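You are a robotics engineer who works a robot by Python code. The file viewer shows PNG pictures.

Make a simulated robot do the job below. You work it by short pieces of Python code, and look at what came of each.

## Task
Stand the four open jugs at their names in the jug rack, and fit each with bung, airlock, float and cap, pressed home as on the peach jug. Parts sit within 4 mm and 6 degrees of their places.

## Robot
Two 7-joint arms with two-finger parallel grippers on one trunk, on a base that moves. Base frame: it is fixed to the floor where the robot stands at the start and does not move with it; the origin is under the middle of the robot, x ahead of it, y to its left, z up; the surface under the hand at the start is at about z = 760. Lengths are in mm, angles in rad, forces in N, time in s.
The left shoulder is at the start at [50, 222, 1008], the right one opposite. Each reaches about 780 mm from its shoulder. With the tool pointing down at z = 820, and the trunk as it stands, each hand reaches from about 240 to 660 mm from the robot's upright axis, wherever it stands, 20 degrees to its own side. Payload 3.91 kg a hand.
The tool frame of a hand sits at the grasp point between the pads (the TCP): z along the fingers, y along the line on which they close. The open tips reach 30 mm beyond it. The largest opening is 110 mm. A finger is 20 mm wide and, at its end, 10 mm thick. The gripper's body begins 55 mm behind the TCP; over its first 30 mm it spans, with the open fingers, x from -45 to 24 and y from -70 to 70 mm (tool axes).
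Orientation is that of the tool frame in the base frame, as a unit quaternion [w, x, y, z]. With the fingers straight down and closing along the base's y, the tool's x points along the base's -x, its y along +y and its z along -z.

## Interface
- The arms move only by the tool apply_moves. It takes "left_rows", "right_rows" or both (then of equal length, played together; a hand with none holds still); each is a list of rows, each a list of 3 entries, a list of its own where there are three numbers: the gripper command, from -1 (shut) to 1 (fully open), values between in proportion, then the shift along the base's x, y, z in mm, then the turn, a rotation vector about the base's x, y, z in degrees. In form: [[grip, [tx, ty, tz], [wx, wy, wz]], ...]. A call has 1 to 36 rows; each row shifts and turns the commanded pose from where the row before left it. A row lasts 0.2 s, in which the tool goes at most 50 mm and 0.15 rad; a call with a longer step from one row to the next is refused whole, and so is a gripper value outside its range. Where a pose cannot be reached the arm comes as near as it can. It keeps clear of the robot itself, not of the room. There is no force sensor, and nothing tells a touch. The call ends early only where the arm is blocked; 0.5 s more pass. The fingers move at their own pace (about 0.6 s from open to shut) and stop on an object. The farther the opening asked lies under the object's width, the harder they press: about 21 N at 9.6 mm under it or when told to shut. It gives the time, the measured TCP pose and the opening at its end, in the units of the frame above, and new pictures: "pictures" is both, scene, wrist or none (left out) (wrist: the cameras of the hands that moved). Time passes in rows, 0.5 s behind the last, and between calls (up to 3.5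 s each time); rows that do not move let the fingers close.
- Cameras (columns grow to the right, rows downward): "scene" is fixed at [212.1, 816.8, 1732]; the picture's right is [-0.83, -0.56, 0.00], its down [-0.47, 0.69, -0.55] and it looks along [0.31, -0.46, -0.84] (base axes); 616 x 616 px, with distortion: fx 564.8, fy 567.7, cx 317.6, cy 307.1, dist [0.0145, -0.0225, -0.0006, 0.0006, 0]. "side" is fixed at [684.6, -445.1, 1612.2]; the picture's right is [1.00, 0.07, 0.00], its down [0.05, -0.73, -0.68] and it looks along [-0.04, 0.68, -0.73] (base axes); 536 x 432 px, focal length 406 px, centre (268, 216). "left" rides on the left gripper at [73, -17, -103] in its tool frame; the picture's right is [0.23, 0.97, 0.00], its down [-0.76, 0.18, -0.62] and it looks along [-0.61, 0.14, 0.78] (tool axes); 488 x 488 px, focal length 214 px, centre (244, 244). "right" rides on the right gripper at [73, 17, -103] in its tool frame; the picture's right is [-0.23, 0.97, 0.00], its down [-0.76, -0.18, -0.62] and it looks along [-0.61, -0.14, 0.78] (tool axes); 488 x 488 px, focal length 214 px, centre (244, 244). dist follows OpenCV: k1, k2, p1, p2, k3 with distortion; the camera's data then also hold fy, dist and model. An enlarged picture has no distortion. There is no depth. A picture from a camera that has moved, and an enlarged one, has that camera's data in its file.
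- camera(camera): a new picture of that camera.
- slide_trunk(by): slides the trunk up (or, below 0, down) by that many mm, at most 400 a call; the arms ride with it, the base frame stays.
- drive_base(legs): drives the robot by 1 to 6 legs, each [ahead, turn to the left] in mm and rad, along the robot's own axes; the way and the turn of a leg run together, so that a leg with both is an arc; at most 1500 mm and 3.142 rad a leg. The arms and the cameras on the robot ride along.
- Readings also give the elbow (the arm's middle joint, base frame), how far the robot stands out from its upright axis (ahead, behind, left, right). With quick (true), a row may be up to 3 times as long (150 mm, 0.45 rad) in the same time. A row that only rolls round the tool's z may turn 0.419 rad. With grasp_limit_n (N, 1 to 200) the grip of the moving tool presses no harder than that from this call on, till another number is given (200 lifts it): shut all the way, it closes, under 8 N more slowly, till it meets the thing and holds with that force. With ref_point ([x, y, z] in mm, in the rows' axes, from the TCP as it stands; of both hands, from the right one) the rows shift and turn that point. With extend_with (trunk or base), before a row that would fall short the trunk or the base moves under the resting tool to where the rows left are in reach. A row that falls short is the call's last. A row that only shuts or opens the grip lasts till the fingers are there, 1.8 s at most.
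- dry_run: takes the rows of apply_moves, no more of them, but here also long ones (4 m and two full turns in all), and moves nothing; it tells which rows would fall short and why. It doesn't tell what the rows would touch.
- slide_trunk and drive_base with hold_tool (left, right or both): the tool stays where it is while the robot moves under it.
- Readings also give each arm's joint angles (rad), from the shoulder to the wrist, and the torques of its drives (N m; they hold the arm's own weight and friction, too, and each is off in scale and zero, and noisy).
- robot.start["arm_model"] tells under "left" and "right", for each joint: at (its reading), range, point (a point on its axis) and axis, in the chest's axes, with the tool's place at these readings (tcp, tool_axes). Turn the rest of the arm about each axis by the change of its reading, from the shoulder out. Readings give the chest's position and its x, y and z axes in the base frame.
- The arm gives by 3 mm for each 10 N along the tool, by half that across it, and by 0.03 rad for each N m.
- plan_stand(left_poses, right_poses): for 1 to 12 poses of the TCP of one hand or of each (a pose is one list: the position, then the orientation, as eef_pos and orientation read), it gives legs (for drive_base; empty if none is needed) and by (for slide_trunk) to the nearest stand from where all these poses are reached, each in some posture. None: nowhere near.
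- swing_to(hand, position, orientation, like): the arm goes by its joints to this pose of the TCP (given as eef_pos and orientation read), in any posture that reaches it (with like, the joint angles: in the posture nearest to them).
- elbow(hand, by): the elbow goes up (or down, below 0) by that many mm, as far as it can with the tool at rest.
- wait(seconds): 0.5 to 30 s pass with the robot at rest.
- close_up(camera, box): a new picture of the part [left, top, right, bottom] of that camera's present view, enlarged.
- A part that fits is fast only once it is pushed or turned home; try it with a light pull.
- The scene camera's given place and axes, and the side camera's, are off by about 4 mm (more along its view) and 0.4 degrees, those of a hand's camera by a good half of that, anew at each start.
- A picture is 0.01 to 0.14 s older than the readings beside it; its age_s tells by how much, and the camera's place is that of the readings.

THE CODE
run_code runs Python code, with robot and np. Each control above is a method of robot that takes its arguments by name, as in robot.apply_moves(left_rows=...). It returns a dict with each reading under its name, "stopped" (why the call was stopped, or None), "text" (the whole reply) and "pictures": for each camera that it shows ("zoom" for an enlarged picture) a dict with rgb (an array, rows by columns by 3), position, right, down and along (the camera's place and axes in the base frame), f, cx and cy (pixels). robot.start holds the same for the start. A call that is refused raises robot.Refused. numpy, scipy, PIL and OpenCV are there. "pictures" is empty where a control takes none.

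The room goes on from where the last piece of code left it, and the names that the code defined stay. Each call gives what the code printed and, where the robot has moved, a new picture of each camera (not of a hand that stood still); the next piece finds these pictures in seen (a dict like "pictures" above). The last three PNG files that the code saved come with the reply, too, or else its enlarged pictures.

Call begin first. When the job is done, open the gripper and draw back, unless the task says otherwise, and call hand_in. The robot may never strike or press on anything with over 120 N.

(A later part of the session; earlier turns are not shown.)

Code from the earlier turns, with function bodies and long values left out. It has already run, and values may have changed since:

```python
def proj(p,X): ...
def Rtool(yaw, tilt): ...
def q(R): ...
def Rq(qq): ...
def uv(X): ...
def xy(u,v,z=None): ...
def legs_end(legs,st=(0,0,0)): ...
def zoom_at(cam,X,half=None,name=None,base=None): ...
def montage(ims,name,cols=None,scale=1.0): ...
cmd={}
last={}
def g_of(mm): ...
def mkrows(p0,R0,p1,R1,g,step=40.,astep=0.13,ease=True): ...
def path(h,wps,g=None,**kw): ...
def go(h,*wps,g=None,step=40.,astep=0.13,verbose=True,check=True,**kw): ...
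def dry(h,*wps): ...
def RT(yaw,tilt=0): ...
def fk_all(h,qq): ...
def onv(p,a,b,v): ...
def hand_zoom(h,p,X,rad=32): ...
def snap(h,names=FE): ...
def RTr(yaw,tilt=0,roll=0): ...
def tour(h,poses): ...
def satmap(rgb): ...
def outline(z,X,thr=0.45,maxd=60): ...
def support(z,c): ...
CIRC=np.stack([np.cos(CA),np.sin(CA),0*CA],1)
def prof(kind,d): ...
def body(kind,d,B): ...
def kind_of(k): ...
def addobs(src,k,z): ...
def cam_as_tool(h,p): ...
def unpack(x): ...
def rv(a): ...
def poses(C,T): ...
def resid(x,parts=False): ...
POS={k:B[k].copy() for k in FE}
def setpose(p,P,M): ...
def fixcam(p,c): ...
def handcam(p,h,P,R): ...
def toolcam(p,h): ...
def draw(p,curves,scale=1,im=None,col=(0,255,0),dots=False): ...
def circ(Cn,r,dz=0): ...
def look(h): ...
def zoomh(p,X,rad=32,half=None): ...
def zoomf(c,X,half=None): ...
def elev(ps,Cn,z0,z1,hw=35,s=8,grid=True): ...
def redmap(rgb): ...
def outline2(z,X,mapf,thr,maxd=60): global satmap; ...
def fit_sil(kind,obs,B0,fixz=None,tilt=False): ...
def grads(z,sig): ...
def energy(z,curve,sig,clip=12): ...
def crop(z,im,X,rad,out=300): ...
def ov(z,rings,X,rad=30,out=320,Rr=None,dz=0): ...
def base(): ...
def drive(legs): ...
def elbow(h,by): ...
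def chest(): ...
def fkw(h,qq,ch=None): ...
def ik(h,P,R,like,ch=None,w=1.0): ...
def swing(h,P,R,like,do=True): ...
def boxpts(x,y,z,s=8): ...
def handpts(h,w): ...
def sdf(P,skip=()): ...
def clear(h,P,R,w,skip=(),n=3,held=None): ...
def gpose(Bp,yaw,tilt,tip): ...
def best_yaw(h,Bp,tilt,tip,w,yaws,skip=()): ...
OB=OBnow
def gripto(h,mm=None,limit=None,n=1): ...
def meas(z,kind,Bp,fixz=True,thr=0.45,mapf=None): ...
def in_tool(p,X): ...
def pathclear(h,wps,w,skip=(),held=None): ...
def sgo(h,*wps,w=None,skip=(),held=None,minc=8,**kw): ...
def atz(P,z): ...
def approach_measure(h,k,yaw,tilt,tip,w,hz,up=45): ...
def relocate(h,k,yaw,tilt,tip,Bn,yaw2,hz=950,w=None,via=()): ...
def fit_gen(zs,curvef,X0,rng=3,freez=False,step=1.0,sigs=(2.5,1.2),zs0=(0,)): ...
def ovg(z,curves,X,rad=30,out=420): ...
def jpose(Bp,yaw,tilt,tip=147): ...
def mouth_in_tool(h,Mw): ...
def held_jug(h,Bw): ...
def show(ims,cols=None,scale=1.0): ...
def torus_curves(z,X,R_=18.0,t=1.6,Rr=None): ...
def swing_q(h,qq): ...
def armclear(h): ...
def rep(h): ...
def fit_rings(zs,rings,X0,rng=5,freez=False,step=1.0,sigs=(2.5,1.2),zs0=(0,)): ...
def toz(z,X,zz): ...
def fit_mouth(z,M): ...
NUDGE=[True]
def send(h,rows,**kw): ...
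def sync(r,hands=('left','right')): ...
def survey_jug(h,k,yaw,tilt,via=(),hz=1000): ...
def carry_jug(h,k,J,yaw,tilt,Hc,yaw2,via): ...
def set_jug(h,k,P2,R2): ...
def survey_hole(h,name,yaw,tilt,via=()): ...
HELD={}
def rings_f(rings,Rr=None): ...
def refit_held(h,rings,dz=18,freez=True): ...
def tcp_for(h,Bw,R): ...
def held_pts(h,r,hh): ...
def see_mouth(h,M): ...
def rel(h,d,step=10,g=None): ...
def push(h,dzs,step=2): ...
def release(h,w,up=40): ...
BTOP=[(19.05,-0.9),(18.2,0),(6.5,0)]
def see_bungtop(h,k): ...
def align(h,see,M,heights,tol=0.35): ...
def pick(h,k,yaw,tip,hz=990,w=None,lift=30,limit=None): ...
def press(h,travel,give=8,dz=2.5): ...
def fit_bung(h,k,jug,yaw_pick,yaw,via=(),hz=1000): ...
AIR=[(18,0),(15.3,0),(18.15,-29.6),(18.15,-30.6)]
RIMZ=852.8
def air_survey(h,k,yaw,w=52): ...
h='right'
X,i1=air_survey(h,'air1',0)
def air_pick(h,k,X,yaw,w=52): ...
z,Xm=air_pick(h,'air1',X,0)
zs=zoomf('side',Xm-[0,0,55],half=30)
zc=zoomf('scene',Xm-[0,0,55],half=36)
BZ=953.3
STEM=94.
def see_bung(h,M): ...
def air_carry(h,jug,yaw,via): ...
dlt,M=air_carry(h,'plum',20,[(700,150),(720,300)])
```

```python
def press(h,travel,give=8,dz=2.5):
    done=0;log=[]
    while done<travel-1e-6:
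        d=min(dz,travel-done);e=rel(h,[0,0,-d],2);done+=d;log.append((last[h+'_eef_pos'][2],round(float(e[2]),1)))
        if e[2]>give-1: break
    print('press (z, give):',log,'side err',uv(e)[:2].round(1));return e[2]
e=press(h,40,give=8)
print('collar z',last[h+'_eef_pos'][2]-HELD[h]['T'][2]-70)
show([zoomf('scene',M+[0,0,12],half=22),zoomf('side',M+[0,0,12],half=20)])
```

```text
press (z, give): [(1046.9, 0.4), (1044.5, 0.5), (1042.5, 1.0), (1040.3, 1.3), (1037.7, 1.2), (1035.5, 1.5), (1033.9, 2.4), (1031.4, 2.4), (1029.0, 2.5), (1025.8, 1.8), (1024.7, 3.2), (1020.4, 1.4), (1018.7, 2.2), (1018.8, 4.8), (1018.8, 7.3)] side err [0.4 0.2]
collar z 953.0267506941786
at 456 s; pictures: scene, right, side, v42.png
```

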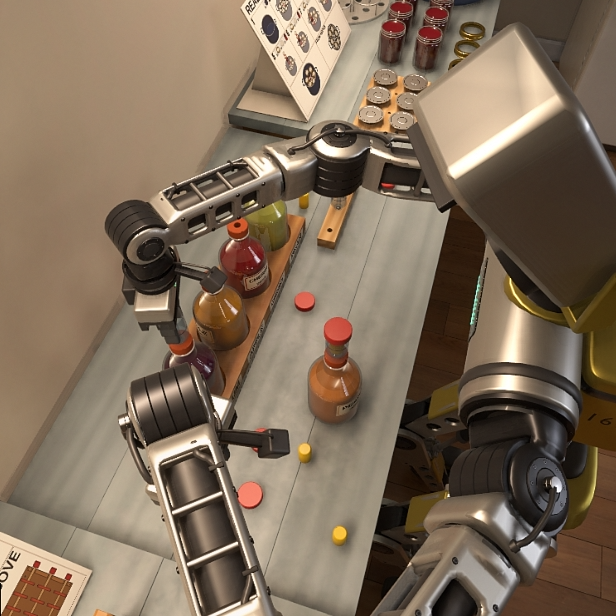

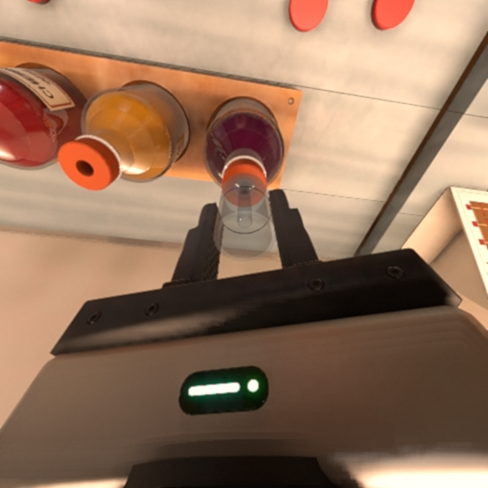

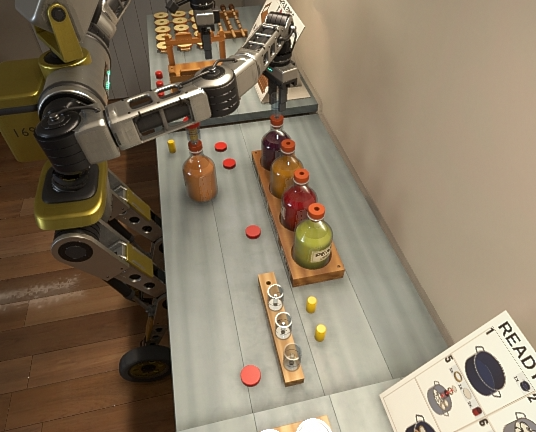

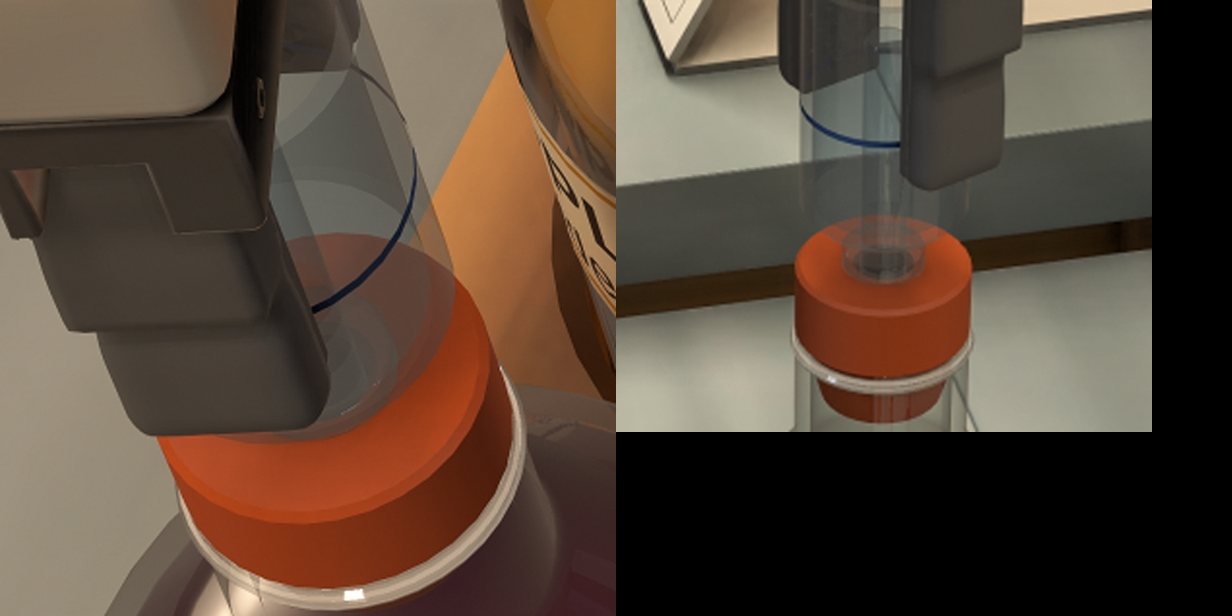

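```python
def air_finish(h,jug,M,e):
    push(h,[-e]);zs1=zoomf('side',M+[0,0,12],half=20)
    push(h,[-2.5,-2.5]);zs2=zoomf('side',M+[0,0,12],half=20)
    push(h,[5,5,-5])
    release(h,54,up=50)
    p=look(h);R0=np.r_[M[:2],BZ+70];z=zoomh(p,R0-[0,0,30],rad=45)
    X,ee=fit_gen([z],rings_f(AIR+[(18,-56)]),R0,rng=2,step=0.5,freez=True);print(jug,'rim',uv(X),round(ee,2))
    POS[jug+'_rim']=X;OB[jug][0]='juga'
    show([zs1,zs2,ov(z,AIR+[(18,-56),(19,-70.9)],X,rad=42,out=600,dz=-35)])
air_finish(h,'plum',M,e)
```

```text
cmd z 1018.8 read z 1018.8 err [0.7 0.3 0. ] rot [-0.   0.1  0.1] tq [18.9, -0.3, 3.7, -1.3, -0.2, -0.1, -0.2]
cmd z 1021.3 read z 1020.8 err [ 0.9  1.8 -0.5] rot [-0.1 -0.  -0. ] tq [23.2, 0.0, 4.7, -0.9, -0.1, 0.1, -0.2]
cmd z 1023.8 read z 1026.7 err [0.8 1.  2.9] rot [ 0.1 -0.1 -0. ] tq [18.6, 0.8, 3.3, -2.0, -0.0, 0.1, -0.2]
cmd z 1018.8 read z 1021.0 err [0.7 0.7 2.2] rot [ 0.1 -0.1 -0. ] tq [17.7, 0.7, 3.2, -1.2, -0.2, 0.2, -0.2]
cmd z 1013.8 read z 1020.5 err [1.2 0.2 6.7] rot [ 0.1 -0.1  0.1] tq [13.1, 0.0, 1.6, -0.5, -0.3, 0.3, -0.2]
cmd z 1018.8 read z 1020.6 err [1.4 0.2 1.8] rot [ 0.  -0.   0.1] tq [19.5, 0.6, 3.8, -0.7, -0.2, 0.0, -0.1]
plum rim [ 779.49  340.24 1023.06] 0.43
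at 463 s; pictures: scene, right, side, v43.png
```

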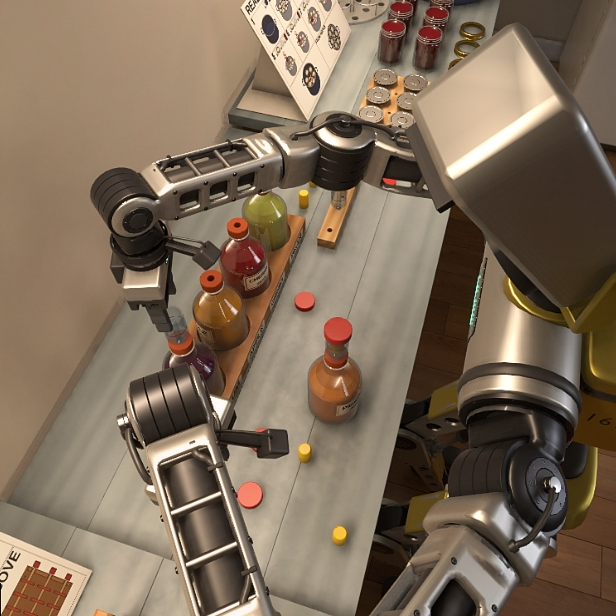

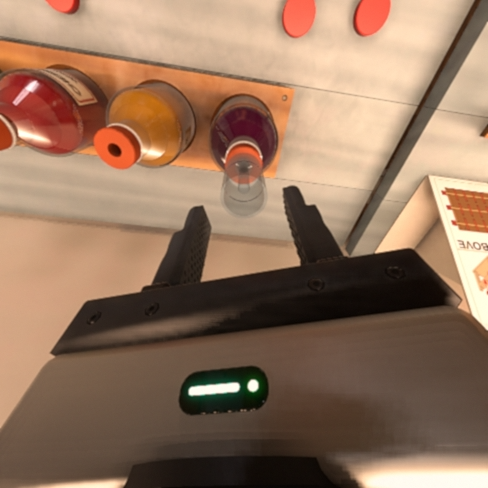

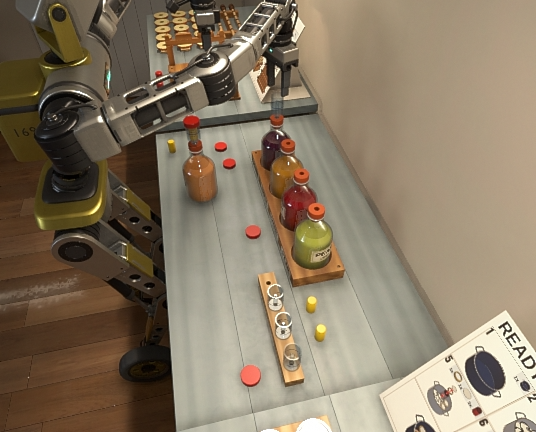

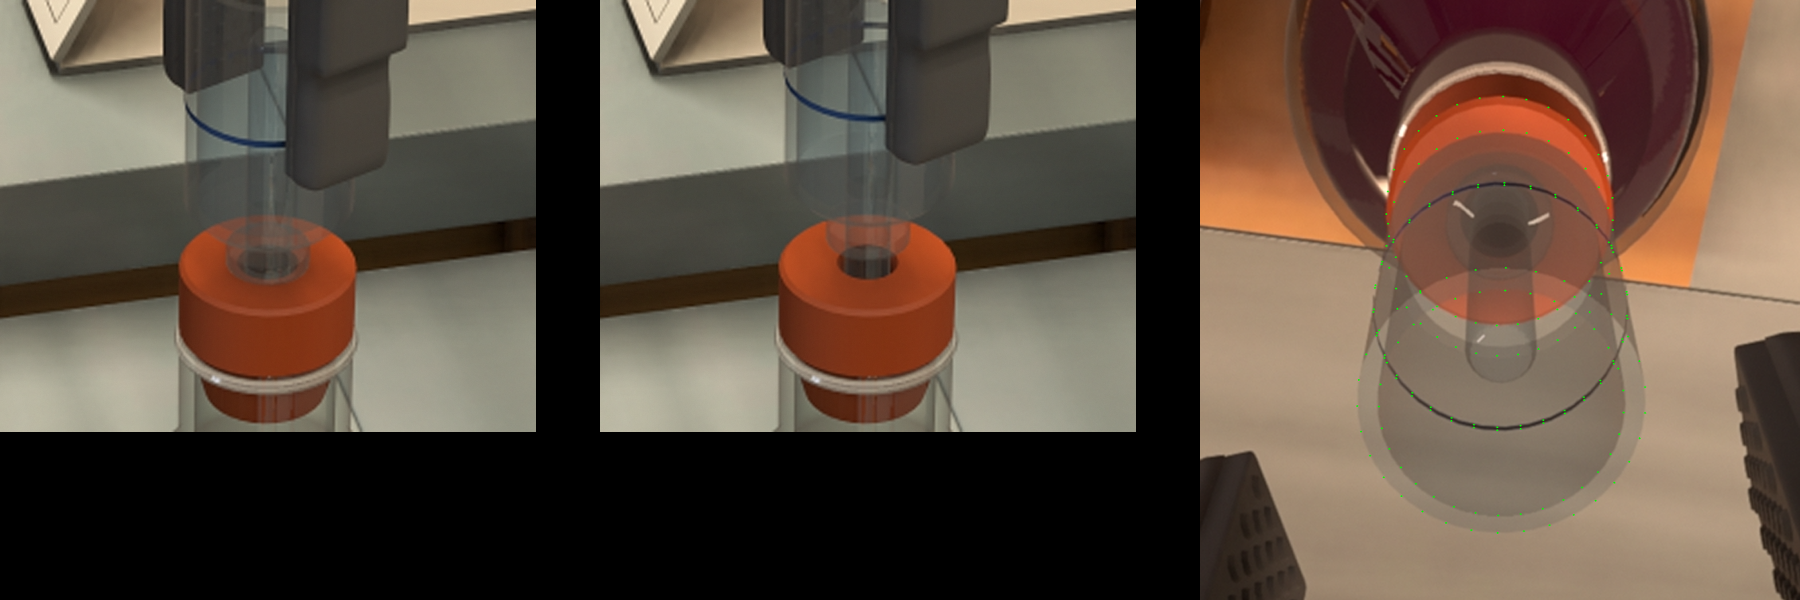

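```python
zA=zoomf('side',M+[0,0,12],half=20)
X=POS['plum_rim'];R=cmd[h][1]
p=look(h);d=X-p['tcp'];print(uv(d))
rel(h,d+[0,0,-5],step=12)
p=look(h);z=zoomh(p,X-[0,0,30],rad=45);Xm,ee=fit_gen([z],rings_f(AIR),X,rng=2,step=0.5);print(in_tool(p,Xm))
rel(h,(Xm-p['tcp'])*[0.8,0.8,0])
NUDGE[0]=False;print(gripto(h));NUDGE[0]=True
z0=last[h+'_eef_pos'][2];c0=cmd[h][0][2];print(z0,c0,last[h+'_joint torques'])
push(h,[3,3,2.5]);zB=zoomf('side',M+[0,0,12],half=20)
push(h,[-8.5,-1,-1]);zC=zoomf('side',M+[0,0,12],half=20)
show([zA,zB,zC])
```

```text
[ -0.73  -0.47 -46.89]
[ 0.75  0.42 -5.44]
34.5
1017.9 1016.910611393545 [17.69, -0.3, 3.34, -0.91, -0.08, 0.2, -0.16]
cmd z 1013.9 read z 1018.5 err [0.9 0.  4.6] rot [ 0.2 -0.1  0.1] tq [15.1, 0.0, 2.8, -0.4, 0.2, -0.1, -0.1]
cmd z 1010.9 read z 1018.4 err [1.1 0.  7.5] rot [ 0.2 -0.1  0.1] tq [12.3, -1.1, 0.9, -1.0, -0.1, 0.2, -0.1]
cmd z 1008.4 read z 1018.5 err [ 0.9 -0.1 10.1] rot [ 0.3 -0.2  0.1] tq [10.4, -1.0, 0.5, -0.0, 0.3, -0.2, -0.1]
cmd z 1016.9 read z 1018.5 err [1.3 0.4 1.6] rot [-0.   0.1  0.2] tq [18.4, -1.2, 4.1, -0.6, 0.2, 0.1, -0.2]
cmd z 1017.9 read z 1018.5 err [1.3 0.2 0.6] rot [-0.   0.1  0.3] tq [19.7, -0.7, 4.8, -1.1, 0.1, 0.0, -0.2]
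cmd z 1018.9 read z 1018.6 err [ 0.8  0.3 -0.3] rot [0.1 0.  0.3] tq [21.4, 0.3, 4.8, -0.4, -0.0, 0.2, -0.1]
at 470 s; pictures: scene, right, side, v44.png
```

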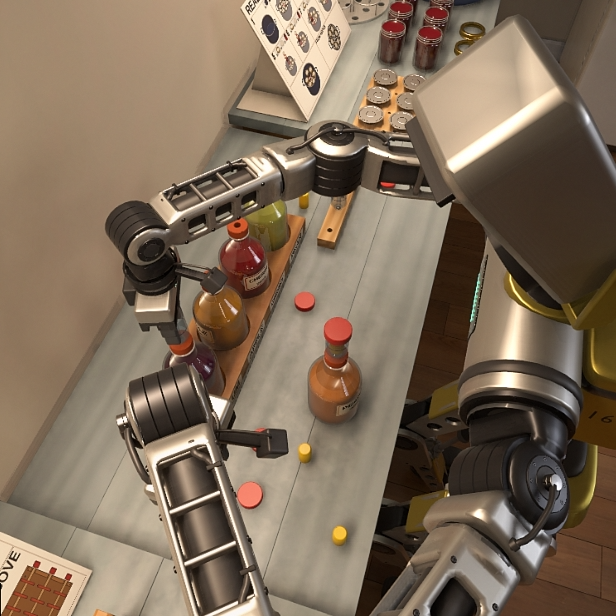

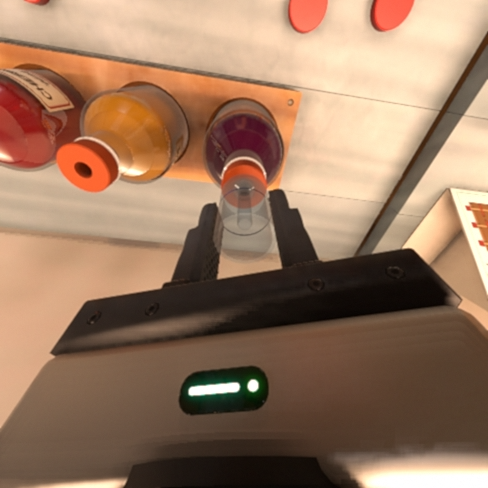

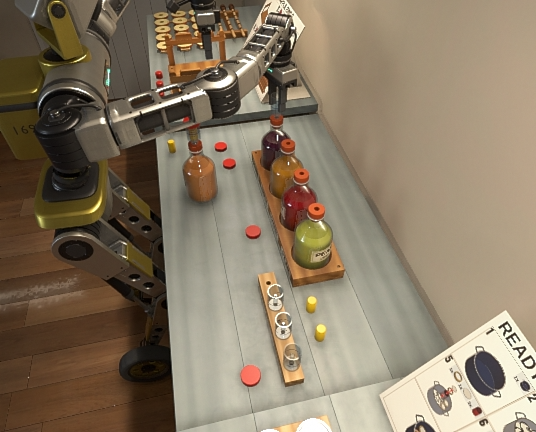

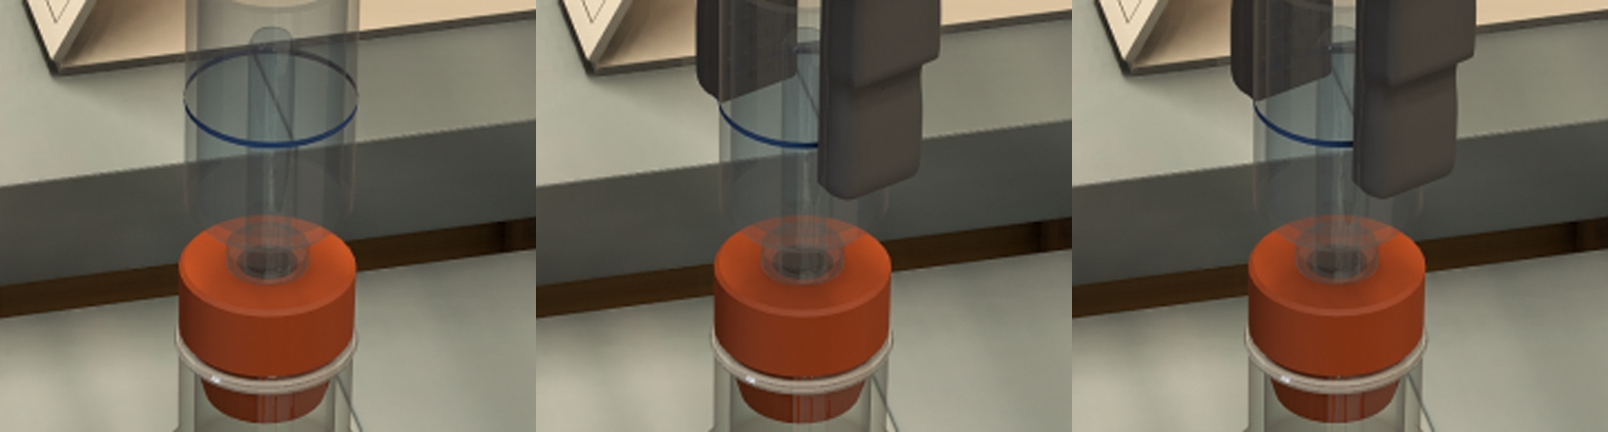

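```python
push(h,[2,4,-3.5]);release(h,54,up=55)
def air_finish(h,jug,M,e):
    push(h,[-e]);zs1=zoomf('side',M+[0,0,12],half=20)
    push(h,[-1.2]);zs2=zoomf('side',M+[0,0,12],half=20)
    push(h,[1.2,6,-5.5])
    release(h,54,up=55)
    p=look(h);R0=np.r_[M[:2],BZ+70];z=zoomh(p,R0-[0,0,30],rad=45)
    X,ee=fit_gen([z],rings_f(AIR+[(18,-56)]),R0,rng=2,step=0.5,freez=True);print(jug,'rim',uv(X),round(ee,2))
    POS[jug+'_rim']=X;OB[jug][0]='juga'
    show([zs2,zoomf('side',M+[0,0,12],half=20),zoomf('scene',M+[0,0,25],half=26),ov(z,AIR+[(18,-56),(19,-70.9)],X,rad=42,out=600,dz=-35)])
def fit_air(k,jug,yaw,via,back):
    h='right'
    sgo(h,(atz(cmd[h][0],1080),cmd[h][1]),*[(xy(u,v,1080),RT(0,0)) for u,v in back],verbose=False)
    X,i1=air_survey(h,k,0);z,Xm=air_pick(h,k,X,0)
    assert abs(HELD[h]['T'][0])<2 and abs(HELD[h]['T'][1])<1
    dlt,M=air_carry(h,jug,yaw,via);assert np.hypot(*dlt[:2])<1.4
    e=press(h,42,give=8);cz=last[h+'_eef_pos'][2]-HELD[h]['T'][2]-70;print('collar z',cz)
    if abs(cz-953.3)>2.2: push(h,[-e]);raise RuntimeError('not seated')
    air_finish(h,jug,M,e)
fit_air('air2','apple',10,[(700,150)],[(700,150),(655,-100)])
```

```text
cmd z 1016.9 read z 1018.5 err [ 0.9 -0.5  1.6] rot [0.3 0.1 0.1] tq [19.4, 1.2, 4.1, -0.5, -0.2, -0.2, -0.1]
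cmd z 1012.9 read z 1018.4 err [ 1.1 -0.1  5.5] rot [0.2 0.1 0.2] tq [15.5, 0.1, 1.7, -0.8, 0.0, -0.2, -0.2]
cmd z 1016.4 read z 1018.4 err [1.2 0.  2. ] rot [0.2 0.2 0.2] tq [17.5, -0.8, 2.7, -0.7, -0.0, -0.1, -0.1]
clear [('plum', 25), ('apple', 95), ('cherry', 109)]
clear [('air3', 18), ('pear', 66), ('holder', 80)]
right cmd [ 651.3 -162.6  892.8] err [ 0.7 -1.7 -0.1] open 51.9 elbow [ 376. -231. 1134.] arm ('pear', 144) q [1.37, 1.38, -1.56, 1.69, 1.51, -1.39, 0.31]
air2 [ 651.21 -162.19  852.8 ] 0.54 map [ 651.13 -162.23  852.8 ] off [ 0.77 -1.03  0.12]
clear [('air3', 7), ('holder', 35), ('pear', 55)]
rim in tool [ 0.84  0.09 -3.26] 0.53
opening 35.3
[[0.7, 0.5, 1.3], [0.7, 0.2, 0.9], [-1.9, -0.0, 0.6], [-1.5, 1.6, -0.0]]
held rim [ 0.68  0.15 -3.26] 0.5
clear [('apple', 21), ('air3', 38), ('holder', 49)]
right cmd [ 779.7  215.2 1065.9] err [ 0.7  1.3 -0.6] open 35.3 elbow [ 597.    3. 1199.] arm ('wall', 172) q [1.73, 0.24, -1.47, 1.16, 1.65, -1.75, 0.74]
bung [778.25 214.66 953.3 ] 0.62 bung - tip [ -1.48  -1.22 -21.75]
bung [778.91 214.83 953.3 ] 0.51 bung - tip [ 1.07  1.07 -5.16]
bung [778.75 214.37 953.3 ] 0.51 bung - tip [ 0.42 -0.29 -5.03]
press (z, give): [(1046.9, 0.2), (1045.1, 0.9), (1043.7, 2.0), (1041.1, 1.9), (1037.6, 0.9), (1035.8, 1.6), (1032.2, 0.5), (1031.4, 2.2), (1026.5, -0.2), (1025.9, 1.7), (1023.8, 2.1), (1021.9, 2.7), (1021.7, 5.0), (1021.7, 7.5)] side err [-1.2 -0.3]
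collar z 954.9571311754673
cmd z 1021.7 read z 1021.7 err [-1.  -0.5  0. ] rot [-0.1  0.2 -0. ] tq [21.0, 0.4, 6.2, -1.6, -0.1, 0.4, -0.2]
cmd z 1022.9 read z 1021.8 err [-0.9 -0.6 -1.1] rot [0.1 0.3 0.1] tq [23.2, 0.6, 7.4, -1.1, -0.2, 0.2, -0.1]
cmd z 1021.7 read z 1024.5 err [-0.5  0.2  2.8] rot [-0.   0.1  0.1] tq [17.5, -0.0, 3.8, -1.7, -0.1, 0.5, -0.2]
cmd z 1015.7 read z 1019.5 err [-1.2 -0.2  3.8] rot [-0.   0.1  0.1] tq [15.5, -0.5, 3.5, -0.7, -0.1, 0.5, -0.1]
cmd z 1021.2 read z 1019.5 err [-1.  -0.2 -1.7] rot [-0.1  0.2  0.1] tq [21.9, -0.8, 7.0, -1.3, -0.1, 0.1, -0.2]
apple rim [ 778.56  214.86 1022.7 ] 0.43
at 507 s; pictures: scene, right, side, v45.png, v46.png
```

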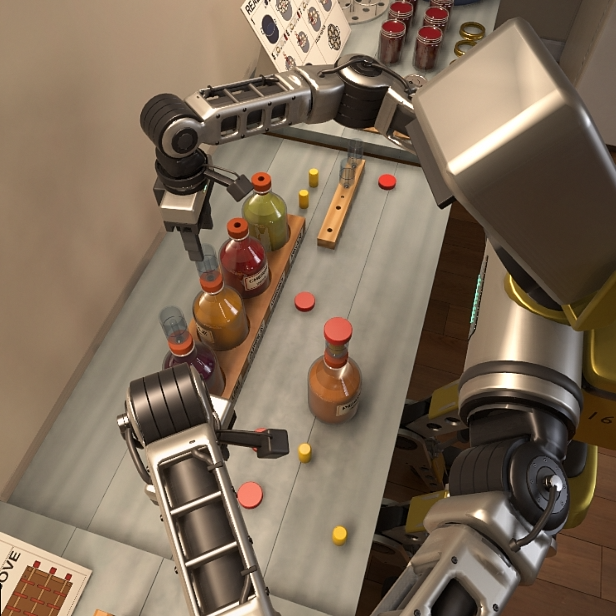

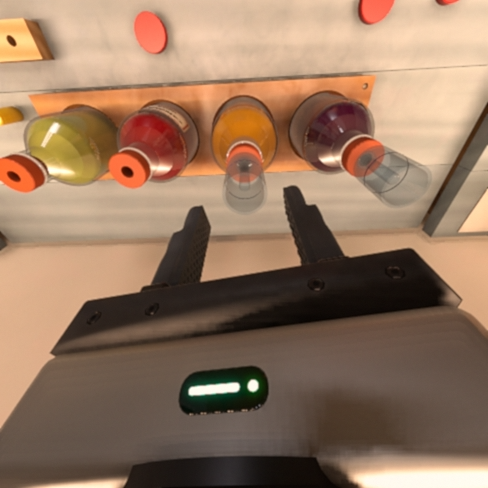

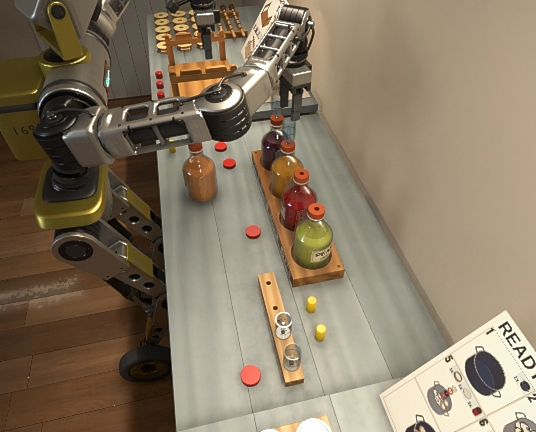

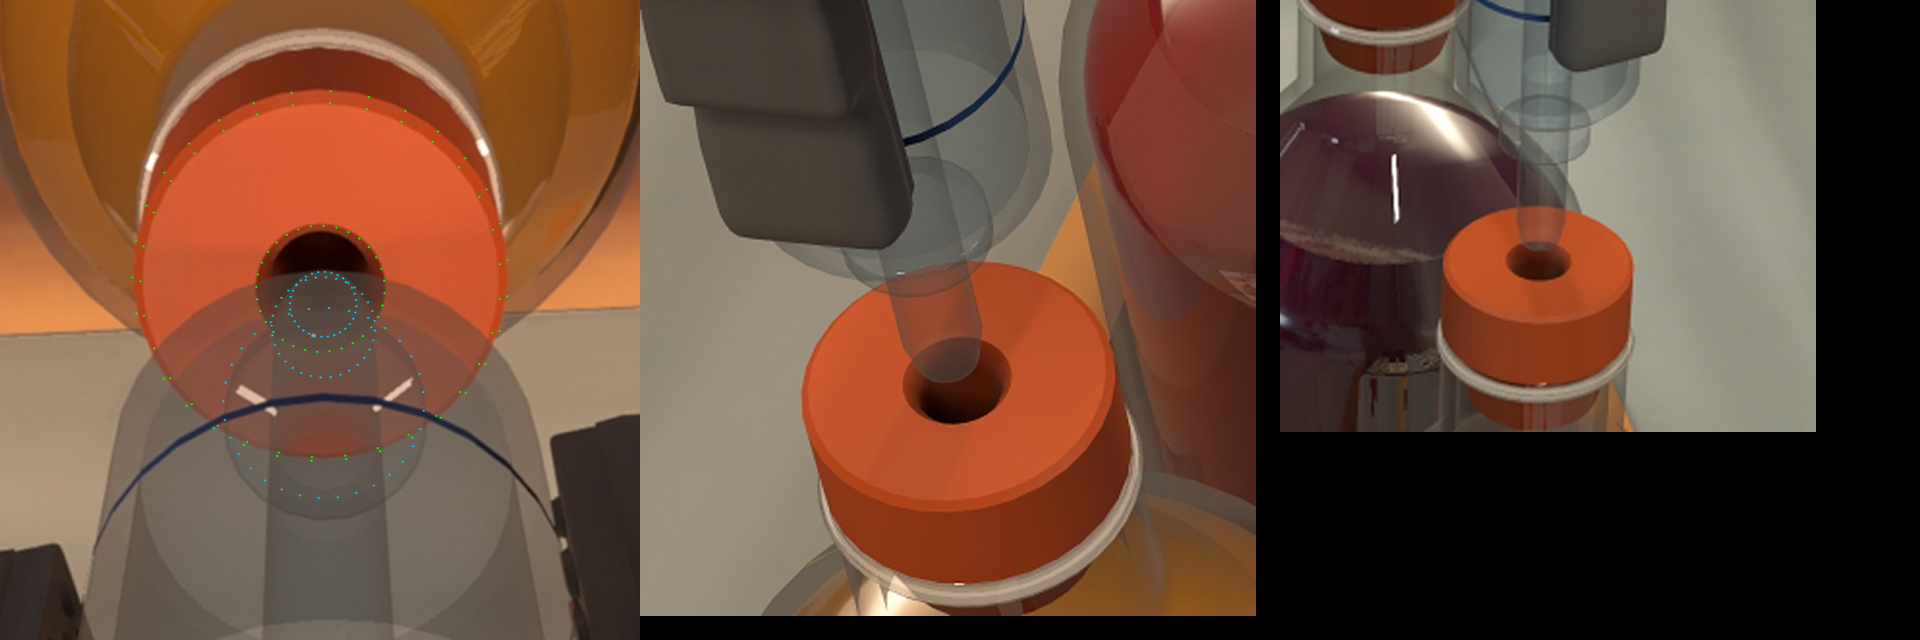

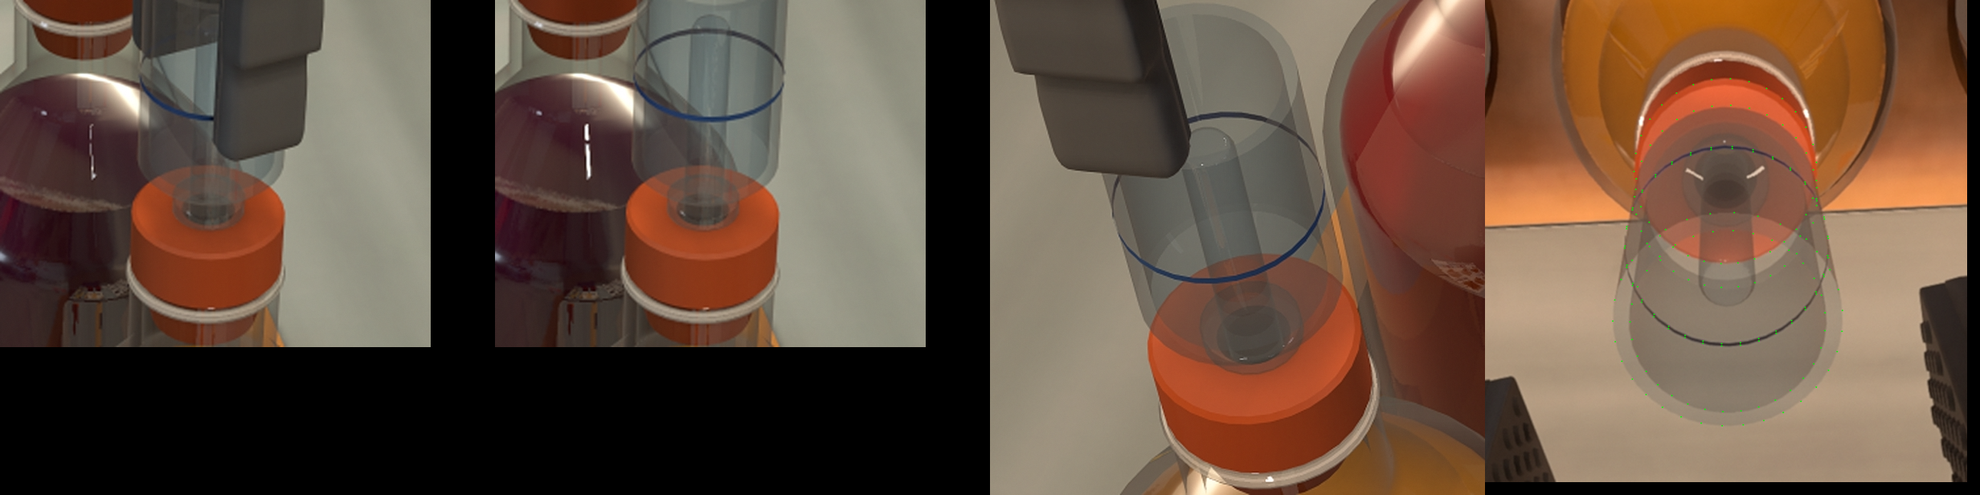

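```python
TQ=[]
def tq(h):
    t=np.array(last[h+'_joint torques']);return t
def fz_gauge(h):
    """least-squares vertical force (N, + = tool pulled down by the part) from torque change"""
    qq=np.array(last[h+'_joint angles']);J=np.array([(fkw(h,qq+np.eye(7)[i]*1e-4)[0]-fkw(h,qq)[0])/1e-4 for i in range(7)])/1000
    return J[:,2]
def press(h,travel,give=8,dz=2.5):
    done=0;log=[];TQ.clear()
    while done<travel-1e-6:
        d=min(dz,travel-done);e=rel(h,[0,0,-d],2);done+=d;TQ.append(tq(h));log.append((last[h+'_eef_pos'][2],round(float(e[2]),1),round(force(h,TQ[0]))))
        if e[2]>give-1: break
    print('press (z, give, N):',log,'side err',uv(e)[:2].round(1));return e[2]
def force(h,t0):
    j=fz_gauge(h)[:4];return float(j@(tq(h)-t0)[:4]/(j@j))
def pull_test(h,e,want=4.5,maxup=6):
    t0=np.mean(TQ[:3],0);rel(h,[0,0,e-3],2);log=[(last[h+'_eef_pos'][2],round(force(h,t0),1))];up=0
    while log[-1][1]<want and up<maxup:
        rel(h,[0,0,0.75]);up+=0.75;log.append((last[h+'_eef_pos'][2],round(force(h,t0),1)))
    print('pull (z, N):',log);return t0
def air_finish(h,jug,M,e):
    t0=pull_test(h,e);zs2=zoomf('side',M+[0,0,12],half=20)
    rel(h,[0,0,-8],2);print('re-press',last[h+'_eef_pos'][2],round(force(h,t0),1));rel(h,[0,0,5],2);print('rest',last[h+'_eef_pos'][2],round(force(h,t0),1))
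    release(h,54,up=55)
    p=look(h);R0=np.r_[M[:2],BZ+70];z=zoomh(p,R0-[0,0,30],rad=45)
    X,ee=fit_gen([z],rings_f(AIR+[(18,-56)]),R0,rng=2,step=0.5,freez=True);print(jug,'rim',uv(X),round(ee,2))
    POS[jug+'_rim']=X;OB[jug][0]='juga'
    show([zs2,zoomf('side',M+[0,0,12],half=20),zoomf('scene',M+[0,0,25],half=26),ov(z,AIR+[(18,-56),(19,-70.9)],X,rad=42,out=600,dz=-35)])
fit_air('air3','cherry',0,[(690,0)],[(690,100),(655,-160)])
```

```text
clear [('apple', 25), ('plum', 72), ('cherry', 99)]
clear [('air4', 19), ('holder', 80), ('fl3', 92)]
right cmd [ 650.8 -231.1  893.4] err [0.  1.3 2.8] open 52.4 elbow [ 368. -234. 1144.] arm ('posterR', 161) q [1.36, 1.41, -1.56, 1.5, 1.55, -1.37, 0.08]
air3 [ 651.02 -232.34  852.8 ] 0.53 map [ 650.81 -231.37  852.8 ] off [0.14 0.68 1.61]
clear [('air4', 6), ('holder', 35), ('fl3', 67)]
rim in tool [ 1.15  0.55 -4.21] 0.55
opening 35.4
[[1.5, 1.2, 3.0], [1.9, -0.1, 1.3], [0.5, -0.5, 2.2], [-1.1, -0.2, 2.7]]
held rim [ 1.43  0.13 -4.21] 0.49
clear [('cherry', 20), ('air4', 38), ('holder', 49)]
right cmd [ 781.7   89.4 1065.7] err [3.2 0.  2.9] open 35.2 elbow [ 566.  -85. 1190.] arm ('wall', 169) q [1.66, 0.56, -1.4, 1.3, 1.59, -1.81, 0.75]
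bung [778.56  90.14 953.3 ] 0.64 bung - tip [ -3.47   0.64 -24.28]
bung [778.82  90.19 953.3 ] 0.53 bung - tip [ 0.65 -0.44 -5.61]
bung [778.99  90.09 953.3 ] 0.51 bung - tip [ 0.63 -0.42 -5.6 ]
bung [778.46  88.86 953.3 ] 0.49 bung - tip [ 0.14  0.39 -5.05]
press (z, give, N): [(1046.2, 2.3, 0), (1044.7, 3.3, -1), (1040.9, 2.0, -1), (1038.9, 2.5, 0), (1035.4, 1.5, -1), (1032.6, 1.2, -1), (1030.6, 1.7, -1), (1027.9, 1.5, -1), (1026.9, 3.0, 0), (1023.5, 2.1, -1), (1022.1, 3.2, 0), (1020.5, 4.1, -4), (1020.5, 6.6, -5), (1020.5, 9.1, -10)] side err [0.1 0.7]
collar z 954.7139101530888
pull (z, N): [(1020.5, -0.7), (1020.5, 2.6), (1020.5, 3.0), (1020.5, 5.6)]
re-press 1020.5 -7.7
rest 1020.5 -2.5
cherry rim [ 778.7    89.77 1022.27] 0.4
at 541 s; pictures: scene, right, side, v47.png, v48.png
```

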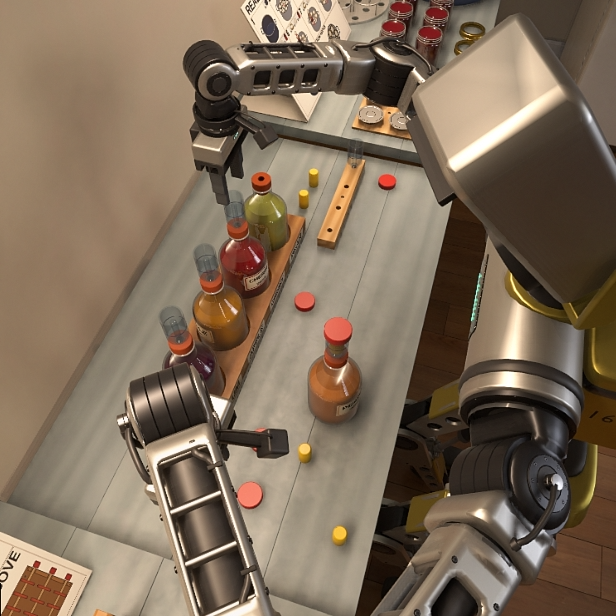

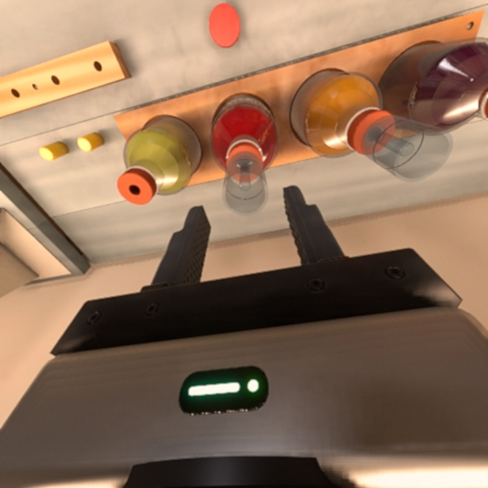

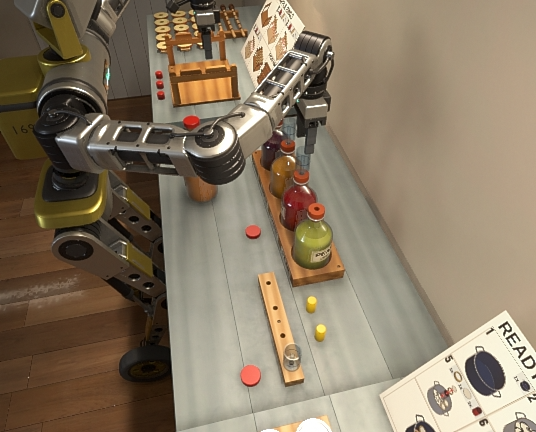

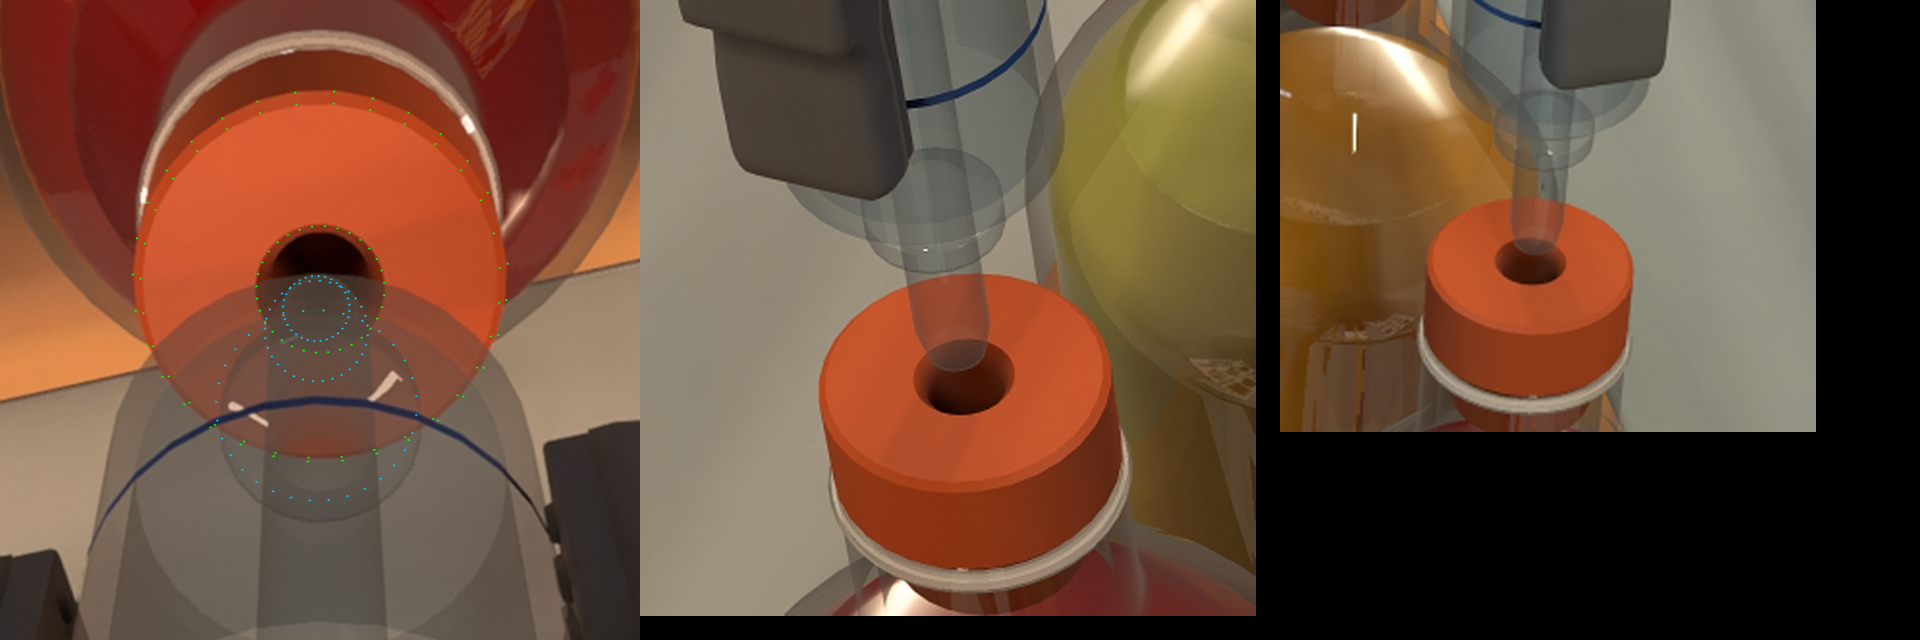

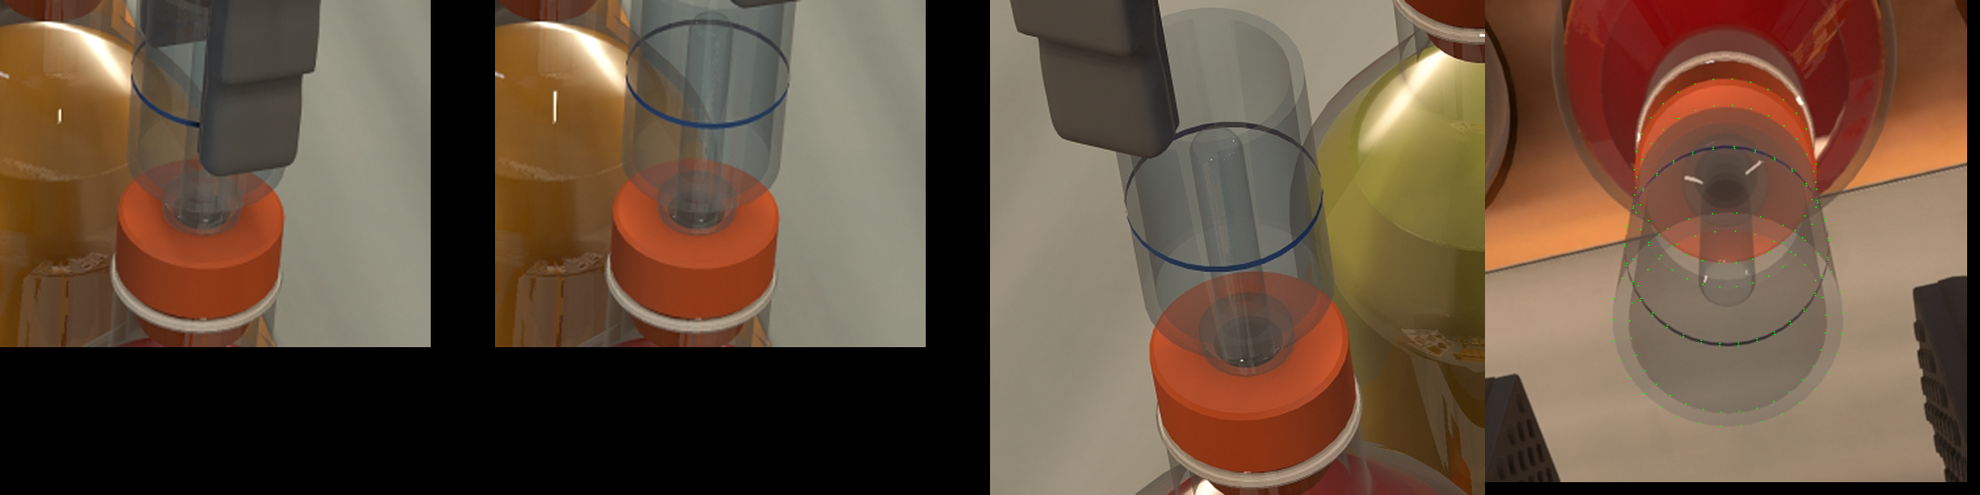

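```python
fit_air('air4','pear',-5,[(690,-120)],[(690,0),(655,-220)])
```

```text
clear [('cherry', 25), ('apple', 73), ('pear', 101)]
clear [('posterR', 71), ('tabR', 76), ('holder', 80)]
right cmd [ 650.3 -301.9  892.7] err [-0.2 -0.2 -0.6] open 52.5 elbow [ 379. -231. 1144.] arm ('posterR', 107) q [1.27, 1.37, -1.49, 1.19, 1.6, -1.36, -0.19]
air4 [ 650.94 -302.48  852.8 ] 0.53 map [ 650.31 -301.9   852.8 ] off [ 0.11 -0.22 -0.46]
clear [('holder', 35), ('tabR', 45), ('fl3', 69)]
rim in tool [ 1.39 -0.23 -3.76] 0.55
opening 34.9
[[-1.0, 0.5, 2.3], [-1.6, -0.8, 1.8], [0.2, 0.9, 1.2], [-1.5, -0.3, 1.1]]
held rim [ 1.3   0.11 -3.76] 0.53
clear [('pear', 20), ('holder', 49), ('posterR', 70)]
right cmd [ 779.4  -34.5 1065.8] err [0.1 2.2 1.3] open 34.9 elbow [ 526. -140. 1176.] arm ('wall', 173) q [1.6, 0.79, -1.29, 1.28, 1.51, -1.87, 0.56]
bung [776.86 -34.62 953.3 ] 0.63 bung - tip [ -0.59  -1.31 -22.97]
bung [777.04 -35.   953.3 ] 0.51 bung - tip [ 0.93 -0.16 -4.75]
bung [777.12 -34.72 953.3 ] 0.53 bung - tip [-0.49  0.65 -5.69]
bung [777.78 -34.49 953.3 ] 0.49 bung - tip [ 0.76 -0.18 -6.1 ]
press (z, give, N): [(1047.3, 2.0, 0), (1045.8, 3.0, 0), (1042.8, 2.5, 0), (1039.9, 2.1, -1), (1038.3, 3.0, 0), (1035.8, 3.0, -1), (1033.8, 3.5, -1), (1030.1, 2.3, 0), (1026.9, 1.6, 0), (1026.3, 3.5, 0), (1023.1, 2.8, 0), (1021.1, 3.3, -1), (1019.3, 4.0, -2), (1019.3, 6.5, -6), (1019.3, 9.0, -10)] side err [-3.   0.6]
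collar z 953.0637483528168
pull (z, N): [(1019.4, -1.1), (1019.3, 0.6), (1021.4, 3.9), (1021.4, 3.0), (1021.4, 6.1)]
re-press 1020.0 -4.7
rest 1020.0 1.5
pear rim [ 777.47  -34.84 1022.57] 0.42
at 575 s; pictures: scene, right, side, v49.png, v50.png
```

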